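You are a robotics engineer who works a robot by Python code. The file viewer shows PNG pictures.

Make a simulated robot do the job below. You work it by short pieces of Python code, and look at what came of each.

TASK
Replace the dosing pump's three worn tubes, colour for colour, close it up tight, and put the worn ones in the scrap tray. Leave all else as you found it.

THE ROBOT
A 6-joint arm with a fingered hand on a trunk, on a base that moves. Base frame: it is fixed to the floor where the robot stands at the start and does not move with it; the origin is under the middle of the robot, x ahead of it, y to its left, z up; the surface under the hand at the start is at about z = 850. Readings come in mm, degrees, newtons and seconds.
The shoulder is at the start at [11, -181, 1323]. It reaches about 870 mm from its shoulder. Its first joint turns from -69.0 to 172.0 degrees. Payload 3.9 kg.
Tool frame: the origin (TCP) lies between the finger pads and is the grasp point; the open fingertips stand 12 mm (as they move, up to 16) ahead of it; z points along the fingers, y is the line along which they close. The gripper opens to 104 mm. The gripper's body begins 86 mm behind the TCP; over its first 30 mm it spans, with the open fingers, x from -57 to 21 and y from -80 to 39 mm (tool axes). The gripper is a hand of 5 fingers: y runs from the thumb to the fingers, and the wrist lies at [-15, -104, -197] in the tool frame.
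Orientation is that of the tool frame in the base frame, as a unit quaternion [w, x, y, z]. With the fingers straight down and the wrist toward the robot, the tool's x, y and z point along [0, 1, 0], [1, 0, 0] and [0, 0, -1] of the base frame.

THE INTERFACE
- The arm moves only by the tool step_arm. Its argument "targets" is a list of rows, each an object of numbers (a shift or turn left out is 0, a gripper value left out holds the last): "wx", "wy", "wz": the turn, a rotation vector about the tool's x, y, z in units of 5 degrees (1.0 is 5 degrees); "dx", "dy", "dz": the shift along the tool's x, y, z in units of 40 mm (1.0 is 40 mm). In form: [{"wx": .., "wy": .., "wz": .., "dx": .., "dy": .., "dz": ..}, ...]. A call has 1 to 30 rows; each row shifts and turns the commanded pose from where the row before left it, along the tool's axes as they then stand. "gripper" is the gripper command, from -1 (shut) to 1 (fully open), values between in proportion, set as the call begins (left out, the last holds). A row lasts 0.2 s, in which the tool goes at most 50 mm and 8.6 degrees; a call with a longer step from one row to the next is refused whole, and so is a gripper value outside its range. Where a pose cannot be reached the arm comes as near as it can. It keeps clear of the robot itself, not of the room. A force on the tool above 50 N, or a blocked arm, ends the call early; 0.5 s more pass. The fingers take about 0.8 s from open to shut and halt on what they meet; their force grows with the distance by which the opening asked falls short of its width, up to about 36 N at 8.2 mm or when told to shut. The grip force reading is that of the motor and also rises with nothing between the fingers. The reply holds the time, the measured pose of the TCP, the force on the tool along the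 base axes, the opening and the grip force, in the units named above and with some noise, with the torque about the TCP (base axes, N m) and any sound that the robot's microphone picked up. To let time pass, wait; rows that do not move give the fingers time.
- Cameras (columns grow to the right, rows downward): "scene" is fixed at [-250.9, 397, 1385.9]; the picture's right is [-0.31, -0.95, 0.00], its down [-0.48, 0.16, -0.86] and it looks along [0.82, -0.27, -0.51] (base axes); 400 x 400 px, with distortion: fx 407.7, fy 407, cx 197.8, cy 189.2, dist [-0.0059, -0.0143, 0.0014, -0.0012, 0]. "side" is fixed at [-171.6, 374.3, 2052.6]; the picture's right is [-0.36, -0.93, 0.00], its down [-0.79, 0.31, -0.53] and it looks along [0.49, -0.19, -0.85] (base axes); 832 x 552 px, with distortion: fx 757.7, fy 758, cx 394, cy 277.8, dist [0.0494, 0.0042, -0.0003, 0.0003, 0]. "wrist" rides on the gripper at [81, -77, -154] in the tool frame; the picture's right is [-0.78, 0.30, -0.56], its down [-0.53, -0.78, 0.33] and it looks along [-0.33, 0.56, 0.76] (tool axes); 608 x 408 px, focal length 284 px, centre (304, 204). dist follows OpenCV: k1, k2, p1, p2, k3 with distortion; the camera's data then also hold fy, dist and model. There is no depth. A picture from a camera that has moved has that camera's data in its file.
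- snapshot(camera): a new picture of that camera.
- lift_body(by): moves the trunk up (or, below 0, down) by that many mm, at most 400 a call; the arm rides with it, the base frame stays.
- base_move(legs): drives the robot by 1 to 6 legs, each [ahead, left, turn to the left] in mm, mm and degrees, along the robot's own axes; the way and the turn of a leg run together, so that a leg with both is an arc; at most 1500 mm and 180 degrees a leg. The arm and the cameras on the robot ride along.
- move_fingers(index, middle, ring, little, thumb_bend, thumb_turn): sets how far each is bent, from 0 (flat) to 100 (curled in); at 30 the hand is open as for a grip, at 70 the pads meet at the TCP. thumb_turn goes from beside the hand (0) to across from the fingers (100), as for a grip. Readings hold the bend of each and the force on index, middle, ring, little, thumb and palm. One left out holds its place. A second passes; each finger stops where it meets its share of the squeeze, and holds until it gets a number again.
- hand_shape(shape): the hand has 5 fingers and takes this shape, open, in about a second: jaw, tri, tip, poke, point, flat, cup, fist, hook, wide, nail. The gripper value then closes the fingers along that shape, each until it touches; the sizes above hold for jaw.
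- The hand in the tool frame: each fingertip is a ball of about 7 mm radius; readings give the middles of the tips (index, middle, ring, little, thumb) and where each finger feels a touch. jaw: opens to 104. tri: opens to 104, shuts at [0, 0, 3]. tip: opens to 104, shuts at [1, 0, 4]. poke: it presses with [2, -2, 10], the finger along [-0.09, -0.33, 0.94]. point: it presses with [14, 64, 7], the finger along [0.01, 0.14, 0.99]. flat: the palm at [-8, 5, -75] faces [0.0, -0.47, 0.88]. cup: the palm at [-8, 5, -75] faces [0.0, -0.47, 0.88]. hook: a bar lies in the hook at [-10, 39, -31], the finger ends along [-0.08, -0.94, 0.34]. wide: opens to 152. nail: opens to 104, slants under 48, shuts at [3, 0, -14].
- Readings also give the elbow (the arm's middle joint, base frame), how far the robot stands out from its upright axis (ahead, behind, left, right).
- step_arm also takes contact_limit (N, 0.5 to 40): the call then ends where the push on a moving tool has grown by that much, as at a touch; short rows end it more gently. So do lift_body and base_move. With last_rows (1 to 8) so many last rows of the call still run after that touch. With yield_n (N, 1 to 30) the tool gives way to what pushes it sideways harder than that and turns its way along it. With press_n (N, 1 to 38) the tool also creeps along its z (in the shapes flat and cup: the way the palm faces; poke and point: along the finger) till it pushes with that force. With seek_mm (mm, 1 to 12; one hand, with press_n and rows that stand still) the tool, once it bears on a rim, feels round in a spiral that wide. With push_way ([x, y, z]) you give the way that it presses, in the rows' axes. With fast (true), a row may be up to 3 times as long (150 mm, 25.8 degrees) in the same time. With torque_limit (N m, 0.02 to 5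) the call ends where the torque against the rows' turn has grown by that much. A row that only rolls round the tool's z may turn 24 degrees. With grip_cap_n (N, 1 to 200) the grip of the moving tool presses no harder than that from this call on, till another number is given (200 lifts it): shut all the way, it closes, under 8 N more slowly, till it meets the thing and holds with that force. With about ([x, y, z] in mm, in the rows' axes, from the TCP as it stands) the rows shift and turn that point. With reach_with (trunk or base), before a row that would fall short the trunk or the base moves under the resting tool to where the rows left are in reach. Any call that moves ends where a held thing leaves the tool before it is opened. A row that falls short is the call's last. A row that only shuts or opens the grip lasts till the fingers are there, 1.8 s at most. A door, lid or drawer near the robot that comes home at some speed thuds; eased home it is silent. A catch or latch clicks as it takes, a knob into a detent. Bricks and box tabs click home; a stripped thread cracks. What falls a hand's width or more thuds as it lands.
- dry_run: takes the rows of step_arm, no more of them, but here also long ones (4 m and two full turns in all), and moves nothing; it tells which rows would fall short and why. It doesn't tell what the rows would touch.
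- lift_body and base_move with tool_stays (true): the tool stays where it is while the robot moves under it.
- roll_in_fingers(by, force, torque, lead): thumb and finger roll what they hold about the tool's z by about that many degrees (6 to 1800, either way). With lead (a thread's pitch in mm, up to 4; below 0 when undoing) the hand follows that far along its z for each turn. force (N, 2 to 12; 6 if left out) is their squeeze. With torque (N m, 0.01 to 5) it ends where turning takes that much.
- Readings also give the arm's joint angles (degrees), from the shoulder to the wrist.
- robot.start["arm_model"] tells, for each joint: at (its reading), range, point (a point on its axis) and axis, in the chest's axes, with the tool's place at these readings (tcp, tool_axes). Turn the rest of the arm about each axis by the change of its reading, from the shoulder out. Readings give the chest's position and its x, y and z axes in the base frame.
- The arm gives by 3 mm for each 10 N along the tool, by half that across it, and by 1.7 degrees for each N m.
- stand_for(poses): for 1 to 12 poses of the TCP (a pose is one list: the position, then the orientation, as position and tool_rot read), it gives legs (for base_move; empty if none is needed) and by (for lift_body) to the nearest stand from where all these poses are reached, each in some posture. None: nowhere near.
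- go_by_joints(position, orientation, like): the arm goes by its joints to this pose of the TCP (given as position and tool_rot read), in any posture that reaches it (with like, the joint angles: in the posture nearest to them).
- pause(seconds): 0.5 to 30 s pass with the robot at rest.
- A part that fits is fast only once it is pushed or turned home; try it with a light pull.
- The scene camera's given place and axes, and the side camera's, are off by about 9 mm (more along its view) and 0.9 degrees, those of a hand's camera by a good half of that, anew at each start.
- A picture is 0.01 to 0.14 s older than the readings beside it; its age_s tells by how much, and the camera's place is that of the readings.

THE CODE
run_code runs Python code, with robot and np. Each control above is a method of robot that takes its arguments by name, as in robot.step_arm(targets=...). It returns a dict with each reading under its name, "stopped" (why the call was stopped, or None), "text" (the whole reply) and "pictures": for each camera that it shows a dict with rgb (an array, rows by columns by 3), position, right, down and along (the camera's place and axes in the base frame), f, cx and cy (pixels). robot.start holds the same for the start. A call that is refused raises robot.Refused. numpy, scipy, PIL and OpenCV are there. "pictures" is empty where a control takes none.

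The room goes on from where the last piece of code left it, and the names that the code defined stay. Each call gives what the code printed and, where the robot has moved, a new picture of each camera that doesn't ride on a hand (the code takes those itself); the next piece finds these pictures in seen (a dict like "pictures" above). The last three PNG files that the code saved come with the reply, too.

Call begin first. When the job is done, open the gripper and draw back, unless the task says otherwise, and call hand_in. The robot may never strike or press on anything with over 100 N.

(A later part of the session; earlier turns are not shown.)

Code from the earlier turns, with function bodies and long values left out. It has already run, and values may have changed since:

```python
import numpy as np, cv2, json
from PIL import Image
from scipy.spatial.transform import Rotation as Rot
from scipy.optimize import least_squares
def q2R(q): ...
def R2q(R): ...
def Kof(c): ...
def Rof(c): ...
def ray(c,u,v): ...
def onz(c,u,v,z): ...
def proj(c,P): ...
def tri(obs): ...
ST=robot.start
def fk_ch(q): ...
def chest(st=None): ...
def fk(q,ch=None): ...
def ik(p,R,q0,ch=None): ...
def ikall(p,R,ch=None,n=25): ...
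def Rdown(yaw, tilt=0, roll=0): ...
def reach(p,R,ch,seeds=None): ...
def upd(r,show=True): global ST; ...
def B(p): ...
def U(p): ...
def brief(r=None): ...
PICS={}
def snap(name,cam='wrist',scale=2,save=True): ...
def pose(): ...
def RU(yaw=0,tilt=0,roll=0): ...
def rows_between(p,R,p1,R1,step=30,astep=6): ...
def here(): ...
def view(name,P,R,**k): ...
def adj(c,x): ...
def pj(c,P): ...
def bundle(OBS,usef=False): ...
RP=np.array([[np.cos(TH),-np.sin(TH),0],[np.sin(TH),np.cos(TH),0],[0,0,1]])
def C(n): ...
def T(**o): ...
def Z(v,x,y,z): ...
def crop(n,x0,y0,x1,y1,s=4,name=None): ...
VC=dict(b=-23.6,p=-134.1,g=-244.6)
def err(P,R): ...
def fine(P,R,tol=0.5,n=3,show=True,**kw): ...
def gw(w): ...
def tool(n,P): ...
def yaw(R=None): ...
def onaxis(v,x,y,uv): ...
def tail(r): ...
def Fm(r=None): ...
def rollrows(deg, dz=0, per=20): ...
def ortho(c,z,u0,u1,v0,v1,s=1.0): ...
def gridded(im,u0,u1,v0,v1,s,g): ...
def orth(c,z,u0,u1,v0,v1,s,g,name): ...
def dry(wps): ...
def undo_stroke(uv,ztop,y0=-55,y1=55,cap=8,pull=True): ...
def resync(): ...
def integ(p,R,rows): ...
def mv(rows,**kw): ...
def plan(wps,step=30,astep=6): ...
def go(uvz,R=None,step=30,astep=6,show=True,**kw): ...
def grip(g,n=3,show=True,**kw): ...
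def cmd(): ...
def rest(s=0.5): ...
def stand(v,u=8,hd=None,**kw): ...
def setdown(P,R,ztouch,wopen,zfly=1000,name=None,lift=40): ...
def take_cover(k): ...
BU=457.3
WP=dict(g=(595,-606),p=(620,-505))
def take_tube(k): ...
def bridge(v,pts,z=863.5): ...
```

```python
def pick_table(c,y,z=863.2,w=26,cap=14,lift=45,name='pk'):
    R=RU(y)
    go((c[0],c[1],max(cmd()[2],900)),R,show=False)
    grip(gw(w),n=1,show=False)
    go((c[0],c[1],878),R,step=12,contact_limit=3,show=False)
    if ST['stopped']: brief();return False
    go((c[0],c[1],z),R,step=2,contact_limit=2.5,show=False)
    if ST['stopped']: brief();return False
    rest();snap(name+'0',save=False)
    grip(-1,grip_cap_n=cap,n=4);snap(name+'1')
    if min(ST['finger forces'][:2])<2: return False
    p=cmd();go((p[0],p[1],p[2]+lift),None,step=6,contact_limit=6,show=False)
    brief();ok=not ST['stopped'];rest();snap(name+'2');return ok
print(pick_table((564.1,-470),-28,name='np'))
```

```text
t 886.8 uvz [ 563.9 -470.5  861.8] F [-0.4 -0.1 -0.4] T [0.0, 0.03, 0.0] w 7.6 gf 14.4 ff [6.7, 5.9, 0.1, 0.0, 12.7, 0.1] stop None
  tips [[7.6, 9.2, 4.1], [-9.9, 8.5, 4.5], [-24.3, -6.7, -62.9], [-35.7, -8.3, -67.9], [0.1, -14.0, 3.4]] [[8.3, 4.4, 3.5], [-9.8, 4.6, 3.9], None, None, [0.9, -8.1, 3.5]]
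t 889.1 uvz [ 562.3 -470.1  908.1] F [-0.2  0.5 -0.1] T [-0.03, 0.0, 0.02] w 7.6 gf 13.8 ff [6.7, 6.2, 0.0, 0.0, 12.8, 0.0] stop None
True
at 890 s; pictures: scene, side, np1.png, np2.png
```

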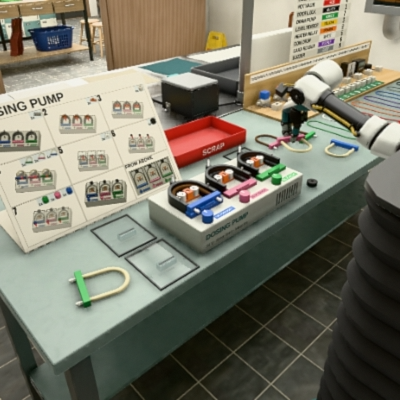

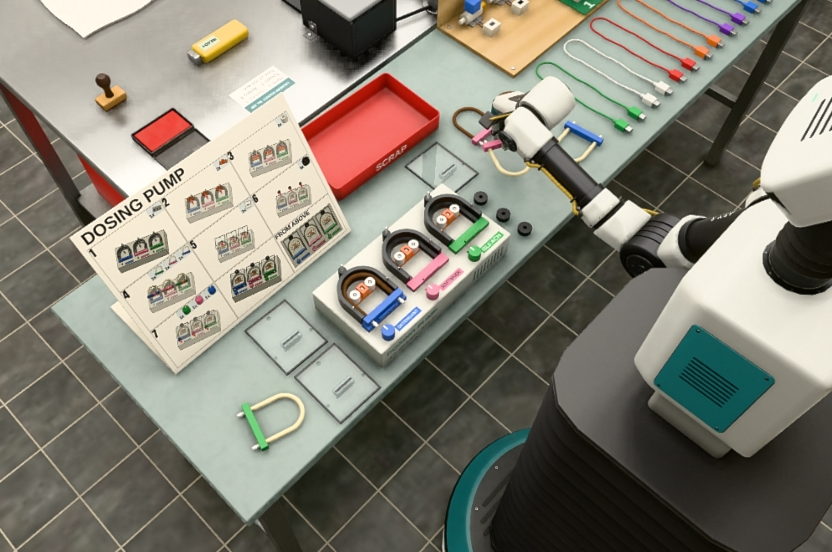

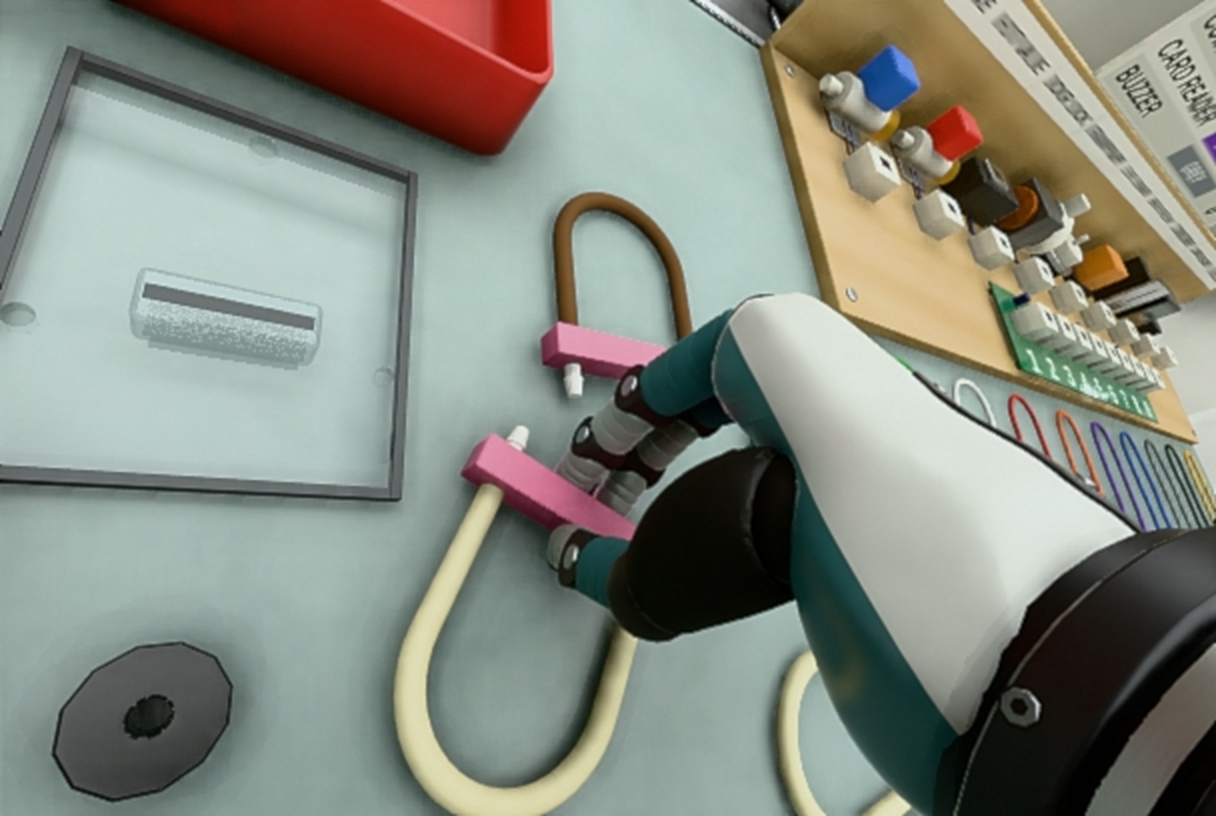

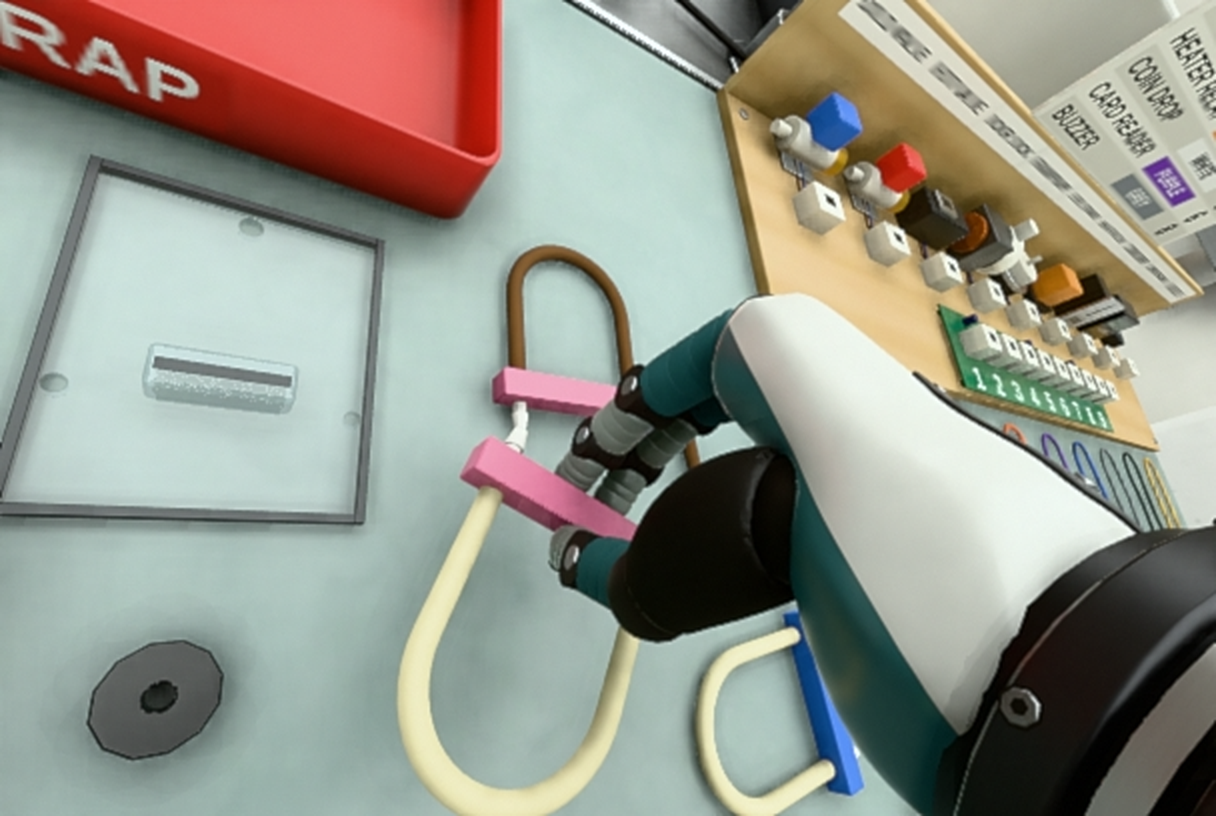

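```python
go((470,-490,912),RU(-115),step=15)
ok=setdown((470,-490),RU(-115),862.5,28,zfly=912,name='np3',lift=55)
if ok:
    go((470,-490,925),RU(-30),show=False)
    go((460,-505,925),RU(65));rest();snap('np4')
```

```text
t 893.0 uvz [ 468.3 -488.8  912.7] F [ 0.3  0.2 -0.5] T [0.0, 0.0, 0.0] w 7.7 gf 13.6 ff [6.6, 6.7, 0.1, 0.0, 13.2, 0.1] stop None
down at [ 469.2 -490.   861.6] [-0.1  0.5  1.4]
t 912.4 uvz [ 459.1 -504.6  925.7] F [-0.4 -0.1  0.6] T [-0.03, -0.01, -0.01] w 30.1 gf 0.0 ff [0.0, 0.0, 0.0, 0.0, 0.0, 0.0] stop None
at 913 s; pictures: scene, side, np3.png, np4.png
```

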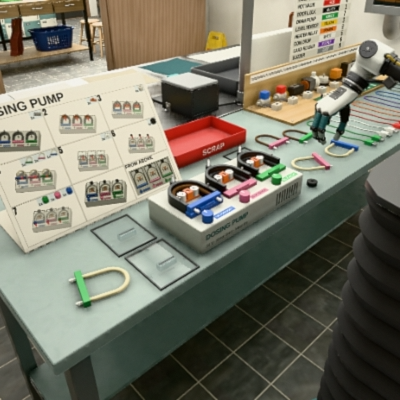

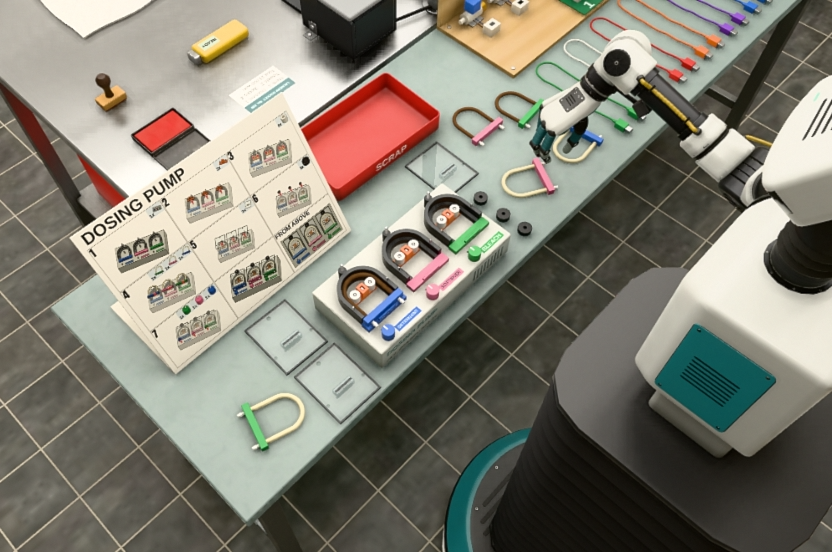

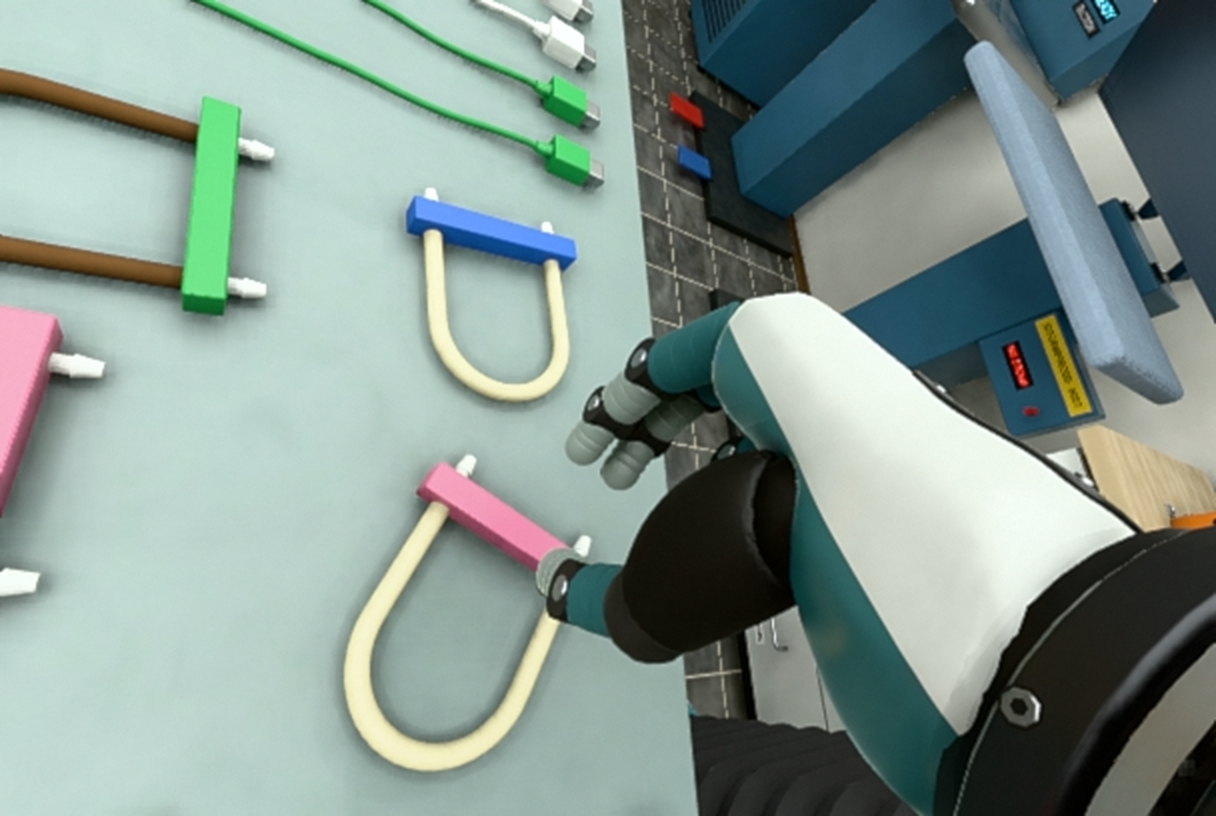

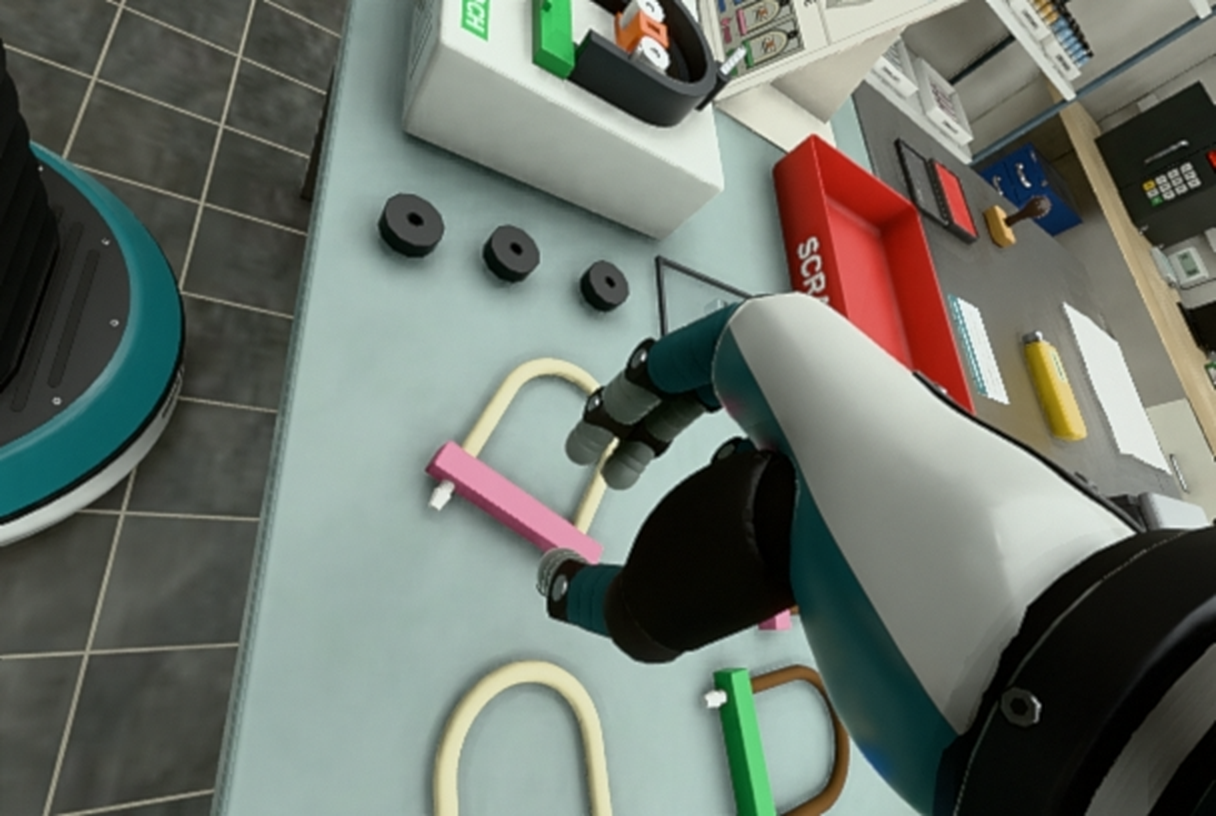

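```python
from scipy.ndimage import map_coordinates, gaussian_filter
SH=dict(R=32.,L=51.5,r=4.,dz=7.,w=6.,l=43.,h=14.)
def camU(c): # camera in U frame
    return U(c['position']),Rof(c)@RP,c['f']
def pjU(cu,P):
    X=(np.atleast_2d(P)-cu[0])@cu[1].T;return X[:,:2]/X[:,2:]*cu[2]+[304,204]
def Rpose(x): return Rot.from_euler('ZYX',x[3:6],degrees=True).as_matrix()
def seg(a,b,n,m=.08): 
    t=np.linspace(m,1-m,n)[:,None];a=np.array(a,float);b=np.array(b,float);d=(b-a)/np.linalg.norm(b-a)
    return a+t*(b-a),np.tile(d,(n,1))
def tube_edges(x,cu,sh=None,vis=None):
    sh=sh or SH;R=Rpose(x);o=R.T@(cu[0]-x[:3]);Ps=[];Ds=[]
    w,l,h=sh['w'],sh['l'],sh['h']
    if vis is None: vis=(o[0]>w,o[0]<-w,o[1]>l,o[1]<-l)
    for (a,b,n),vs in zip([((w,-l),(w,l),30),((-w,-l),(-w,l),30),((-w,l),(w,l),6),((-w,-l),(w,-l),6)],vis):
        z=-h if vs else 0
        p,d=seg((*a,z),(*b,z),n,.08 if n>10 else .2);Ps.append(p);Ds.append(d)
    a=np.linspace(-np.pi/2,np.pi/2,40);cl=[np.c_[sh['L']+sh['R']*np.cos(a),sh['R']*np.sin(a),np.full(40,-sh['dz'])]];tl=[np.c_[-np.sin(a),np.cos(a),0*a]]
    for s in(1,-1):
        p,d=seg((14,s*sh['R'],-sh['dz']),(sh['L'],s*sh['R'],-sh['dz']),15,0.02);cl.append(p);tl.append(d)
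    cl=np.vstack(cl);tl=np.vstack(tl);n=np.cross(tl,cl-o);n/=np.linalg.norm(n,axis=1)[:,None]
    Ps+=[cl+n*sh['r'],cl-n*sh['r']];Ds+=[tl,tl]
    return np.vstack(Ps)@R.T+x[:3],np.vstack(Ds)@R.T,vis
def labimg(n):
    return cv2.cvtColor(PICS[n]['rgb'].astype(np.float32)/255,cv2.COLOR_RGB2Lab)*np.array([.6,1,1],np.float32)
def find_edges(lab,p,nrm,rad,mask=None,thr=2.0):
    ts=np.arange(-rad-1,rad+1.01,.25);tg=np.c_[-nrm[:,1],nrm[:,0]];prof=0
    for s in(-1,0,1):
        q=p[:,None]+ts[None,:,None]*nrm[:,None]+s*tg[:,None]-.5
        prof=prof+np.stack([map_coordinates(lab[...,k],[q[...,1],q[...,0]],order=1,mode='nearest') for k in range(3)],-1)/3
    g=np.linalg.norm(prof[:,8:]-prof[:,:-8],axis=-1)/2;tt=ts[4:-4];i=(g*np.exp(-(tt/(rad*1.6))**2)).argmax(1)
    ok=(i>0)&(i<len(tt)-1)&(g.max(1)>thr)&(p[:,0]>4)&(p[:,0]<604)&(p[:,1]>4)&(p[:,1]<404)
    t=np.zeros(len(p))
    for k in range(len(p)):
        a,b=max(0,i[k]-4),min(len(tt),i[k]+5);w=np.maximum(g[k,a:b]-.6*g[k,i[k]],0)+1e-9;t[k]=(tt[a:b]*w).sum()/w.sum()
    if mask is not None:
        ok&=~mask[np.clip(p[:,1].astype(int),0,407),np.clip(p[:,0].astype(int),0,607)]
    return p+t[:,None]*nrm,ok
def polymask(polys):
    m=np.zeros((408,608),np.uint8)
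    for pl in polys: cv2.fillPoly(m,[np.round(np.array(pl)/2).astype(np.int32)],1)
    return m>0
BODY=[(725,295),(810,285),(1216,520),(1216,816),(900,816),(785,615),(665,672),(620,660),(600,600),(612,540),(670,470),(705,440)]
M_OPEN=polymask([BODY,[(740,295),(630,335),(575,395),(558,450),(615,497),(670,470),(720,420)],[(528,565),(555,543),(630,560),(625,650),(540,620)]])
M_SHUT=polymask([BODY,[(740,300),(615,365),(565,430),(545,475),(620,525),(680,470),(720,420)],[(540,530),(565,515),(640,530),(625,615),(552,585)]])
def edge_obs(n,x,edgef,mask,rad,sh=None):
    cu=camU(C(n));P,D,vis=edgef(x,cu,sh);p=pjU(cu,P);t=pjU(cu,P+D*.5)-p;t/=np.linalg.norm(t,axis=1)[:,None];nr=np.c_[-t[:,1],t[:,0]]
    q,ok=find_edges(labimg(n),p,nr,rad,mask);return cu,q,nr,ok,vis
def fit(n,x0,sd,mask,edgef=tube_edges,rads=(6,4,2.5,2),draw=None,verbose=True):
    x0=np.array(x0,float);x=x0.copy();sd=np.array(sd,float)
    for rad in rads:
        cu,q,nr,ok,vis=edge_obs(n,x,edgef,mask,rad)
        def f(x):
            e=((pjU(cu,edgef(x,cu,None,vis)[0])-q)*nr).sum(1)[ok]/.6
            return np.r_[np.sign(e)*np.sqrt(np.log1p(e**2)),(x-x0)/sd]
        s=least_squares(f,x);x=s.x
    e=((pjU(cu,edgef(x,cu,None,vis)[0])-q)*nr).sum(1)[ok]
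    if verbose: print(n,'fit',np.round(x,2).tolist(),'n',ok.sum(),'med',np.median(abs(e)).round(2),'sd',np.sqrt(np.diag(np.linalg.inv(s.jac.T@s.jac))).round(2).tolist())
    if draw: overlay(n,[(pjU(cu,edgef(x,cu,None,vis)[0]),ok)],draw)
    return x
def overlay(n,sets,name,s=5,pad=20):
    allp=np.vstack([p for p,_ in sets]);x0,y0=np.clip(allp.min(0)-pad,0,None).astype(int);x1,y1=np.minimum(allp.max(0)+pad,[608,408]).astype(int)
    im=cv2.resize(PICS[n]['rgb'][y0:y1,x0:x1],None,fx=s,fy=s,interpolation=cv2.INTER_CUBIC)
    for p,ok in sets:
        for a,k in zip(p,ok): cv2.circle(im,tuple(np.round((a-[x0,y0])*s*4-2).astype(int)),6,(255,0,0) if k else (255,255,0),-1,cv2.LINE_AA,2)
    Image.fromarray(im).save(name+'.png')
XS={}
for n,x0 in [('g9',(564.1,-470.5,864,152,2,0)),('np3',(470,-488,864,65,2,0)),('c7',(481,255,864,-104,2,0))]:
    XS[n]=fit(n,x0,(5,5,1,5,3,1),M_OPEN,rads=(9,6,4,2.5,2),draw='f'+n)
```

```text
g9 fit [564.59, -470.74, 863.76, 151.76, 0.89, -0.4] n 212 med 0.08 sd [0.12, 0.12, 0.35, 0.15, 0.54, 0.44]
np3 fit [467.26, -492.13, 863.82, 61.25, 0.95, -0.42] n 181 med 0.13 sd [0.16, 0.1, 0.27, 0.23, 0.44, 0.32]
c7 fit [480.28, 256.02, 863.92, -107.05, 1.05, 0.05] n 208 med 0.2 sd [0.19, 0.09, 0.25, 0.17, 0.28, 0.24]
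at 913 s; pictures: fg9.png, fnp3.png, fc7.png
```

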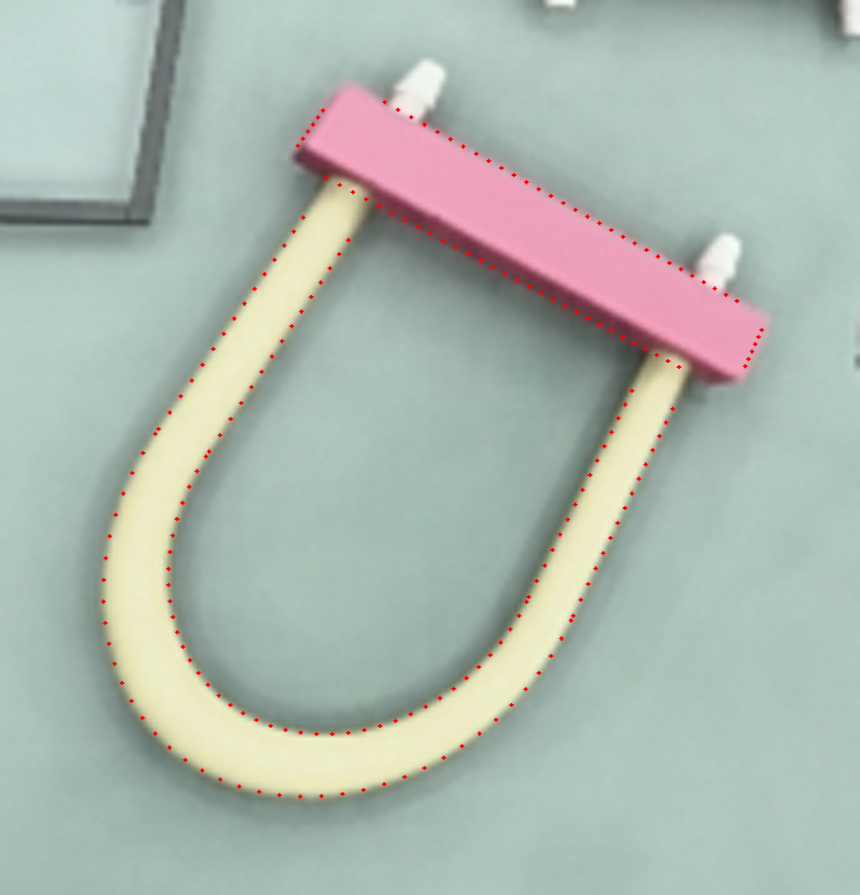

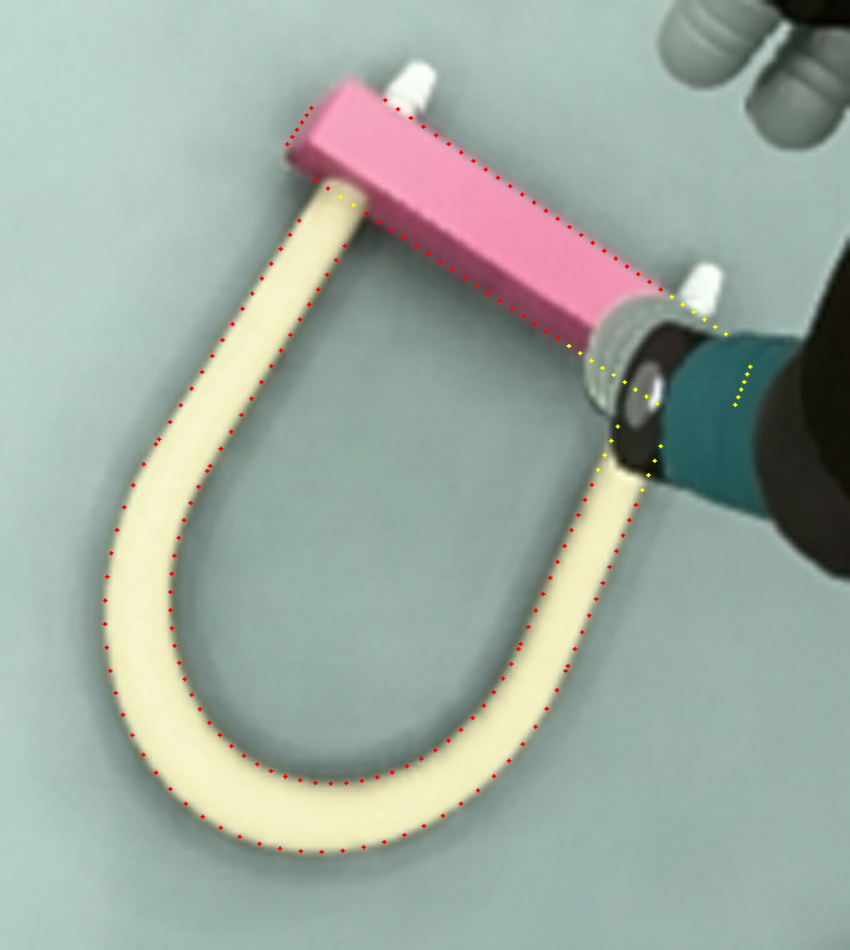

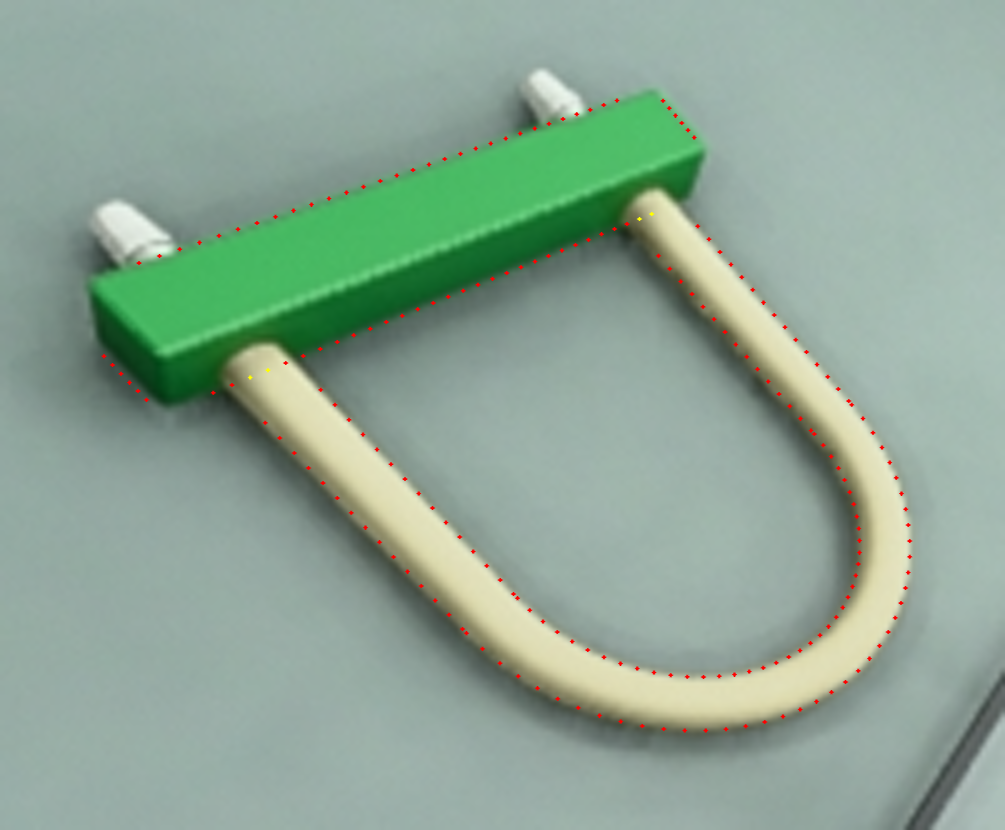

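```python
items=[('g9',XS['g9']),('np3',XS['np3']),('c7',XS['c7']),('np4',XS['np3']),('g9',(620,-505,864,0,1,0)),('g7',XS['g9']),('np3',(478,-637,864,94,1,0)),('g8',XS['g9']),('g8',(620,-505,864,0,1,0))]
xs=[fit(n,x0,(5,5,1,5,1,.3),M_OPEN,rads=(9,6,4,2.5,2)) for n,x0 in items]
keys=list(SH)
for it in range(2):
    ob=[edge_obs(n,x,tube_edges,M_OPEN,2) for (n,_),x in zip(items,xs)]
    def f(z):
        sh=dict(zip(keys,z[:7]));res=[]
        for i,(cu,q,nr,ok,vis) in enumerate(ob):
            x=z[8+6*i:14+6*i];e=((pjU(cu,tube_edges(x,cu,sh,vis)[0])-q)*nr).sum(1)[ok]/.5
            res+=[np.sign(e)*np.sqrt(np.log1p(e**2)),[(x[2]-864)/.6,(x[4]-z[7])/.2,x[5]/.2]]
        res.append((z[:7]-[32,51.5,4,7,6,43,14])/1.5)
        return np.concatenate(res)
    s=least_squares(f,np.r_[[SH[k] for k in keys],1,np.ravel(xs)])
    SH.update(zip(keys,s.x[:7]));xs=list(s.x[8:].reshape(-1,6))
    print({k:round(v,2) for k,v in SH.items()},s.x[7])
for (n,_),x in zip(items,xs): print(n,x)
def tool_of(n):
    c=PICS[n];Rc=Rof(c);return U(c['tcp']),RP.T@c['R']
# held worn tubes
for n in ['g5','wp2']:
    p=U(PICS[n]['tcp']);x=fit(n,(p[0]-1,p[1],p[2]+.5,1,0,0),(5,5,1,5,5,2),M_SHUT,rads=(6,4,2.5,2),draw='f'+n);print('  rel',x[:3]-p,x[3:])
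```

```text
g9 fit [564.6, -470.76, 863.72, 151.75, 0.81, -0.42] n 212 med 0.08 sd [0.11, 0.12, 0.31, 0.15, 0.48, 0.26]
np3 fit [467.25, -492.13, 863.79, 61.24, 0.9, -0.44] n 181 med 0.12 sd [0.16, 0.1, 0.26, 0.22, 0.4, 0.23]
c7 fit [480.28, 256.02, 863.91, -107.04, 1.04, 0.05] n 208 med 0.2 sd [0.18, 0.09, 0.24, 0.16, 0.27, 0.19]
np4 fit [468.7, -489.59, 862.68, 60.98, 1.53, -0.51] n 151 med 0.08 sd [0.25, 0.18, 0.55, 0.19, 0.25, 0.26]
g9 fit [628.93, -506.14, 862.53, -0.15, 2.07, -0.18] n 211 med 0.26 sd [0.25, 0.25, 0.61, 0.2, 0.25, 0.24]
g7 fit [563.38, -469.24, 863.15, 151.65, 1.23, -0.25] n 212 med 0.09 sd [0.11, 0.12, 0.32, 0.17, 0.53, 0.28]
np3 fit [478.32, -640.07, 863.89, 96.33, 1.14, 0.13] n 206 med 0.18 sd [0.23, 0.26, 0.34, 0.24, 0.26, 0.2]
g8 fit [564.73, -469.6, 862.7, 151.84, -0.6, -0.41] n 139 med 0.14 sd [0.11, 0.1, 0.38, 0.13, 0.51, 0.28]
g8 fit [619.08, -505.64, 862.79, 4.36, -5.52, 0.43] n 99 med 0.78 sd [0.45, 0.4, 0.72, 0.42, 0.48, 0.28]
{'R': np.float64(32.03), 'L': np.float64(50.99), 'r': np.float64(3.91), 'dz': np.float64(8.82), 'w': np.float64(6.28), 'l': np.float64(43.22), 'h': np.float64(12.2)} 0.013807228451903852
{'R': np.float64(32.03), 'L': np.float64(50.96), 'r': np.float64(3.9), 'dz': np.float64(8.96), 'w': np.float64(6.3), 'l': np.float64(43.26), 'h': np.float64(12.09)} -0.02240076657178587
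g9 [ 564.2 -470.6  864.5  151.7    0.    -0. ]
np3 [ 467.2 -491.7  864.2   61.1    0.    -0. ]
c7 [ 480.6  255.5  864.1 -107.1   -0.1    0.1]
np4 [ 468.1 -490.6  864.2   61.2   -0.1    0. ]
g9 [ 627.9 -505.9  863.6   -0.     0.1   -0. ]
g7 [ 563.1 -469.   863.8  151.7    0.     0. ]
np3 [ 477.8 -639.9  863.8   96.2   -0.2    0.2]
g8 [ 564.2 -469.4  864.2  151.7   -0.    -0. ]
g8 [ 627.7 -504.4  863.6   -0.2    0.     0. ]
g5 fit [559.86, -560.07, 998.71, 3.15, -0.53, 0.71] n 97 med 0.3 sd [0.37, 0.24, 0.84, 0.19, 0.36, 0.81]
  rel [-0.  -1.2 -0.5] [ 3.2 -0.5  0.7]
wp2 fit [467.92, -135.41, 1000.58, 1.15, -1.78, -0.21] n 95 med 0.26 sd [0.37, 0.24, 0.82, 0.19, 0.35, 0.84]
  rel [ 0.5 -0.6  0.1] [ 1.2 -1.8 -0.2]
at 913 s; pictures: fg5.png, fwp2.png
```

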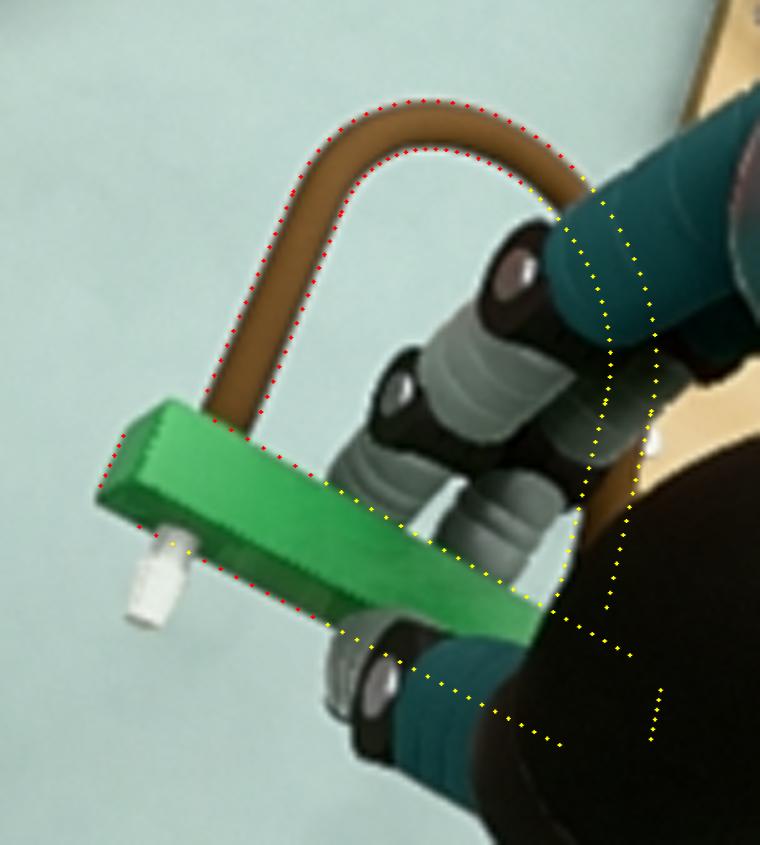

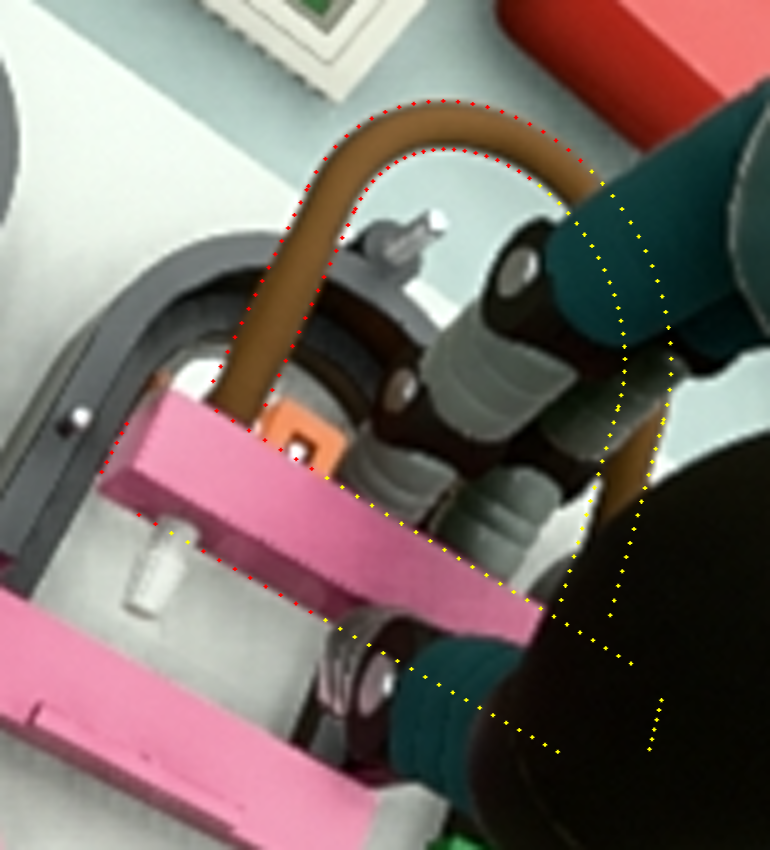

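```python
M_SHUT=polymask([BODY,[(740,300),(615,365),(565,430),(552,458),(640,502),(660,470),(680,450),(720,420)],[(540,530),(565,515),(640,535),(625,615),(552,585)]])
ok=pick_table((467.8,-491.0),61,z=863.0,name='np5',lift=55)
def inhand(n,draw=True,dz=0.5):
    c=PICS[n];p=U(c['tcp']);Rt=RP.T@c['R'];y=np.degrees(np.arctan2(Rt[1,1],Rt[0,1]))
    x=fit(n,(p[0],p[1],p[2]+dz,y+1,0,0),(5,5,.8,5,5,1.5),M_SHUT,rads=(6,4,2.5,2),draw='f'+n if draw else None)
    # pose relative to the camera (exact), returned as camera-frame transform
    o,Rc,_=camU(C(n));print('   rel to tcp',x[:3]-p,'yaw',round(x[3]-y,2),'pitch,roll',x[4:])
    return Rc@(x[:3]-o),Rc@Rpose(x)
if ok:
    go((500,-480,940),RU(0),step=15);rest();snap('np6')
    IH=[inhand('np52'),inhand('np6')]
```

```text
t 921.5 uvz [ 467.2 -491.6  864.8] F [-0.6 -0.1 -0.9] T [0.02, -0.02, -0.02] w 8.0 gf 13.9 ff [6.7, 5.9, 0.0, 0.0, 12.9, 0.1] stop None
  tips [[7.8, 8.9, 4.0], [-8.8, 9.2, 4.3], [-24.6, -7.2, -63.0], [-35.4, -7.0, -68.2], [0.4, -12.6, 3.5]] [[8.6, 4.7, 4.6], [-8.7, 5.4, 3.6], None, None, [0.1, -6.9, 3.4]]
t 924.1 uvz [ 468.3 -491.9  920.2] F [-0.9 -0.9 -0.7] T [-0.02, -0.01, 0.01] w 7.9 gf 13.9 ff [6.5, 5.9, 0.0, 0.0, 12.4, 0.0] stop None
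t 927.2 uvz [ 500.  -479.7  939.2] F [-0.3  0.1  0. ] T [-0.02, 0.01, 0.03] w 9.1 gf 14.1 ff [7.3, 5.9, 0.0, 0.0, 13.2, 0.0] stop None
np52 fit [469.1, -489.49, 920.18, 60.81, 1.77, -1.37] n 113 med 0.09 sd [0.29, 0.21, 0.59, 0.17, 0.24, 0.45]
   rel to tcp [0.9 2.5 0.2] yaw -0.07 pitch,roll [ 1.8 -1.4]
np6 fit [499.04, -480.72, 940.43, 1.94, 1.67, -0.12] n 112 med 0.11 sd [0.3, 0.18, 0.58, 0.17, 0.24, 0.42]
   rel to tcp [-1.4 -1.   0.5] yaw 1.57 pitch,roll [ 1.7 -0.1]
at 928 s; pictures: scene, side, np6.png, fnp52.png, fnp6.png
```

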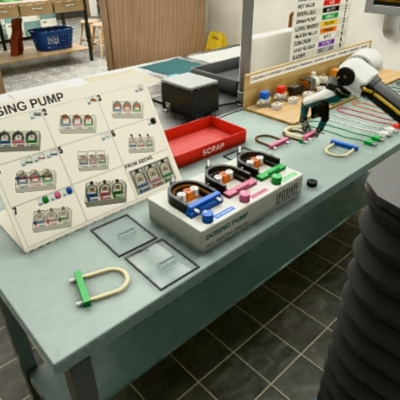

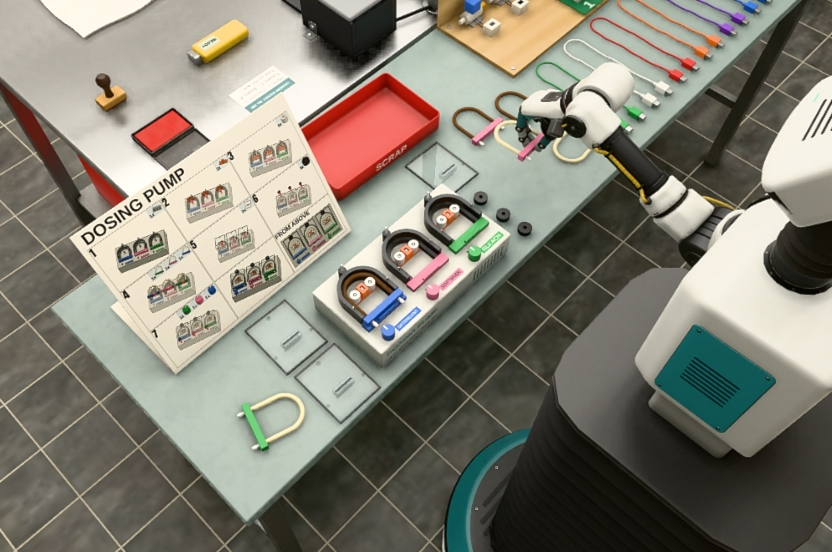

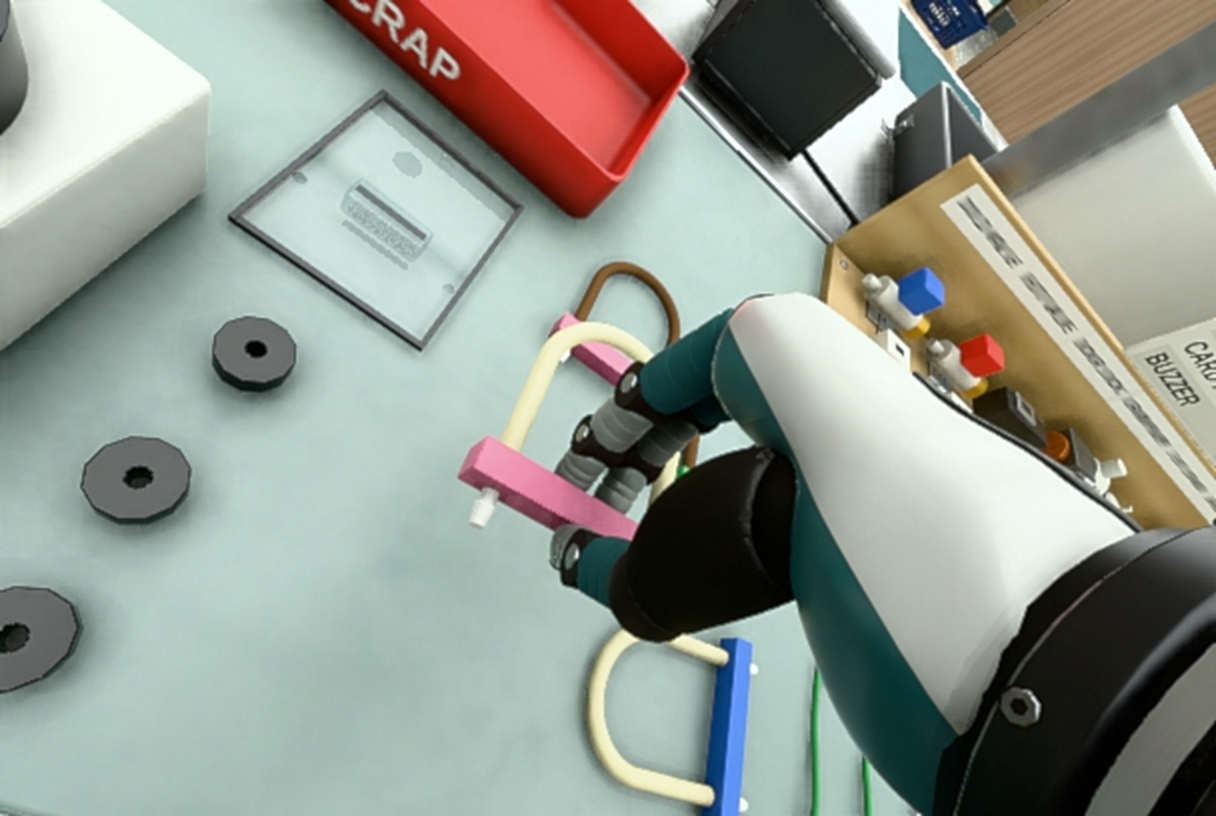

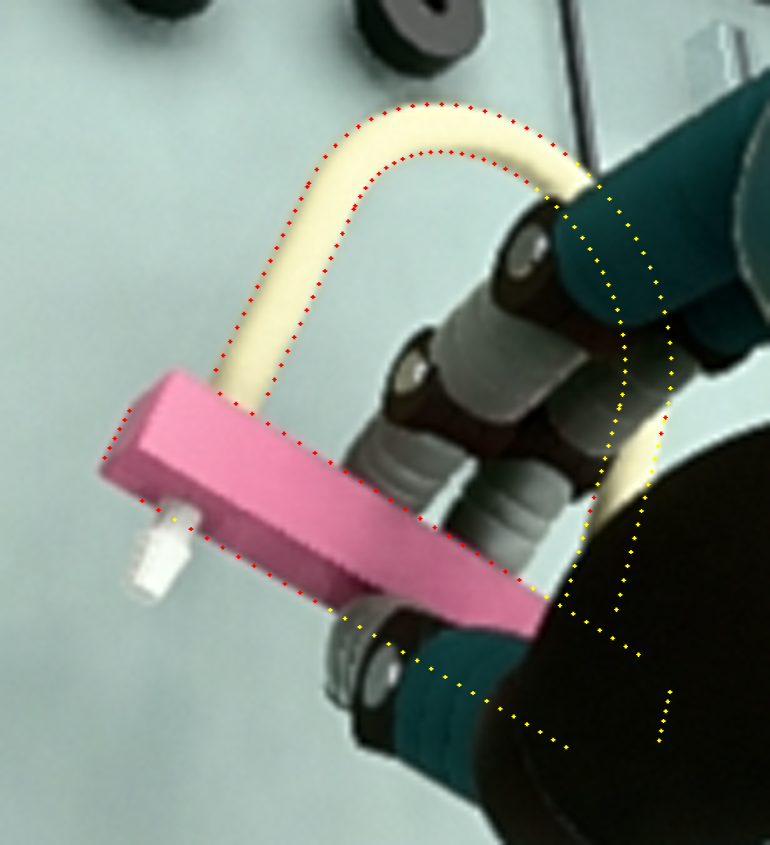

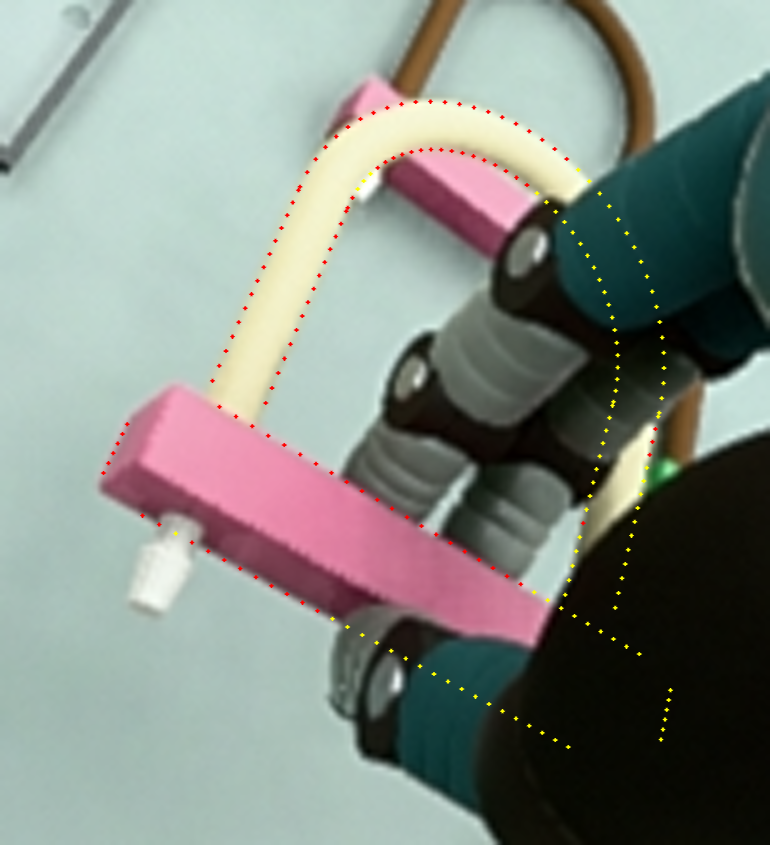

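```python
PH=dict(Ri=37.,Ro=44.,zw=936.5,rr=9.2,zr=933.4,ro=18.1,sp=110.4,uc=508.8)
def pump_edges(x,cu,ph=None,vis=None):
    ph=ph or PH;Ps=[];Ds=[]
    for k in(1,0,-1):
        v0=k*ph['sp'];u0=ph['uc']-508.8
        for Rr in(ph['Ri'],ph['Ro']):
            a=np.r_[np.linspace(-np.pi/2,-.25,14),np.linspace(.25,np.pi/2,14)]
            Ps.append(np.c_[u0+Rr*np.cos(a),v0+Rr*np.sin(a),0*a+ph['zw']-935]);Ds.append(np.c_[-np.sin(a),np.cos(a),0*a])
            for s in(1,-1):
                p,d=seg((u0-42,v0+s*Rr,ph['zw']-935),(u0,v0+s*Rr,ph['zw']-935),10,.02);Ps.append(p);Ds.append(d)
        for s in(1,-1):
            a=np.linspace(0,2*np.pi,20,endpoint=False)
            Ps.append(np.c_[u0+ph['rr']*np.cos(a),v0+s*ph['ro']+ph['rr']*np.sin(a),0*a+ph['zr']-935]);Ds.append(np.c_[-np.sin(a),np.cos(a),0*a])
    R=Rpose(x);return np.vstack(Ps)@R.T+x[:3],np.vstack(Ds)@R.T,None
XP0=np.array([508.8,-134.1,935,0,0,0.])
M_TUBE=M_SHUT|polymask([[(450,480),(480,430),(500,425),(535,340),(570,312),(630,315),(665,355),(640,375),(600,352),(570,360),(535,450),(660,520),(640,570),(500,505),(490,540),(462,530)]])
names=['h1','h2','h3','g4','wp2','g0','cvp2','cvg2'];masks=[M_OPEN]*3+[M_TUBE]*2+[M_OPEN]+[M_SHUT|polymask([[(540,280),(760,420),(800,816),(360,816),(370,570)]])]*2
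xs=[fit(n,XP0,(2,2,2,.4,.4,.4),m,edgef=pump_edges,rads=(3,2,1.5),draw='f'+n if n in('h1','wp2') else None) for n,m in zip(names,masks)]
keys=['Ri','Ro','zw','rr','ro','sp']
for it in range(2):
    ob=[edge_obs(n,x,pump_edges,m,1.5) for n,x,m in zip(names,xs,masks)]
    def f(z):
        ph=dict(PH);ph.update(zip(keys,z[:6]));res=[]
        for i,(cu,q,nr,ok,vis) in enumerate(ob):
            x=z[6+6*i:12+6*i];e=((pjU(cu,pump_edges(x,cu,ph)[0])-q)*nr).sum(1)[ok]/.5
            res+=[np.sign(e)*np.sqrt(np.log1p(e**2)),(x-XP0)/[.7,.7,.7,.15,.15,.15]]
        return np.concatenate(res)
    s=least_squares(f,np.r_[[PH[k] for k in keys],np.ravel(xs)]);PH.update(zip(keys,s.x[:6]));xs=list(s.x[6:].reshape(-1,6))
    print({k:round(float(v),2) for k,v in PH.items()})
for n,x in zip(names,xs): print(n,np.round(x-XP0,2).tolist())
L=np.array([c['R'].T@(c['position']-c['tcp']) for n,c in PICS.items() if 'tcp' in c]);print(L.mean(0),L.std(0))
```

```text
h1 fit [507.66, -133.96, 935.23, -0.13, 0.09, -0.08] n 246 med 0.12 sd [0.1, 0.04, 0.14, 0.07, 0.22, 0.09]
h2 fit [507.5, -133.59, 935.11, 0.0, 0.02, -0.13] n 335 med 0.23 sd [0.16, 0.11, 0.19, 0.07, 0.18, 0.09]
h3 fit [508.45, -134.42, 936.27, 0.05, -0.01, 0.22] n 180 med 0.11 sd [0.17, 0.04, 0.59, 0.07, 0.26, 0.22]
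g4 fit [509.42, -133.59, 935.95, 0.01, 0.13, -0.03] n 247 med 0.14 sd [0.14, 0.05, 0.2, 0.08, 0.21, 0.13]
wp2 fit [509.1, -134.68, 935.99, -0.17, -0.14, -0.1] n 185 med 0.17 sd [0.25, 0.06, 0.19, 0.12, 0.26, 0.09]
g0 fit [507.55, -133.48, 936.24, 0.15, 0.17, 0.18] n 218 med 0.19 sd [0.15, 0.04, 0.12, 0.09, 0.16, 0.12]
cvp2 fit [507.72, -133.62, 935.7, 0.04, 0.24, 0.08] n 138 med 0.16 sd [0.36, 0.07, 0.7, 0.16, 0.28, 0.28]
cvg2 fit [508.63, -134.28, 936.3, -0.05, 0.26, 0.1] n 186 med 0.15 sd [0.17, 0.07, 0.27, 0.09, 0.25, 0.19]
{'Ri': 37.03, 'Ro': 44.27, 'zw': 936.31, 'rr': 9.35, 'zr': 933.4, 'ro': 18.15, 'sp': 110.83, 'uc': 508.8}
{'Ri': 37.03, 'Ro': 44.29, 'zw': 936.31, 'rr': 9.36, 'zr': 933.4, 'ro': 18.15, 'sp': 110.81, 'uc': 508.8}
h1 [-0.8, 0.43, -0.43, -0.08, 0.02, -0.02]
h2 [-0.77, 1.11, -0.55, -0.0, 0.03, -0.12]
h3 [-0.01, -0.15, -0.03, -0.01, -0.02, -0.05]
g4 [1.04, 0.62, 0.24, -0.01, 0.05, -0.05]
wp2 [0.79, -0.91, 0.35, -0.1, -0.04, -0.06]
g0 [-0.77, 0.77, 0.78, 0.07, 0.11, 0.14]
cvp2 [-0.74, 0.19, 0.04, 0.03, 0.1, 0.03]
cvg2 [0.15, -0.06, 0.61, -0.05, 0.11, 0.06]
[  82.1  -76.7 -154.1] [0.8 1.  0.9]
at 928 s; pictures: fh1.png, fwp2.png
```

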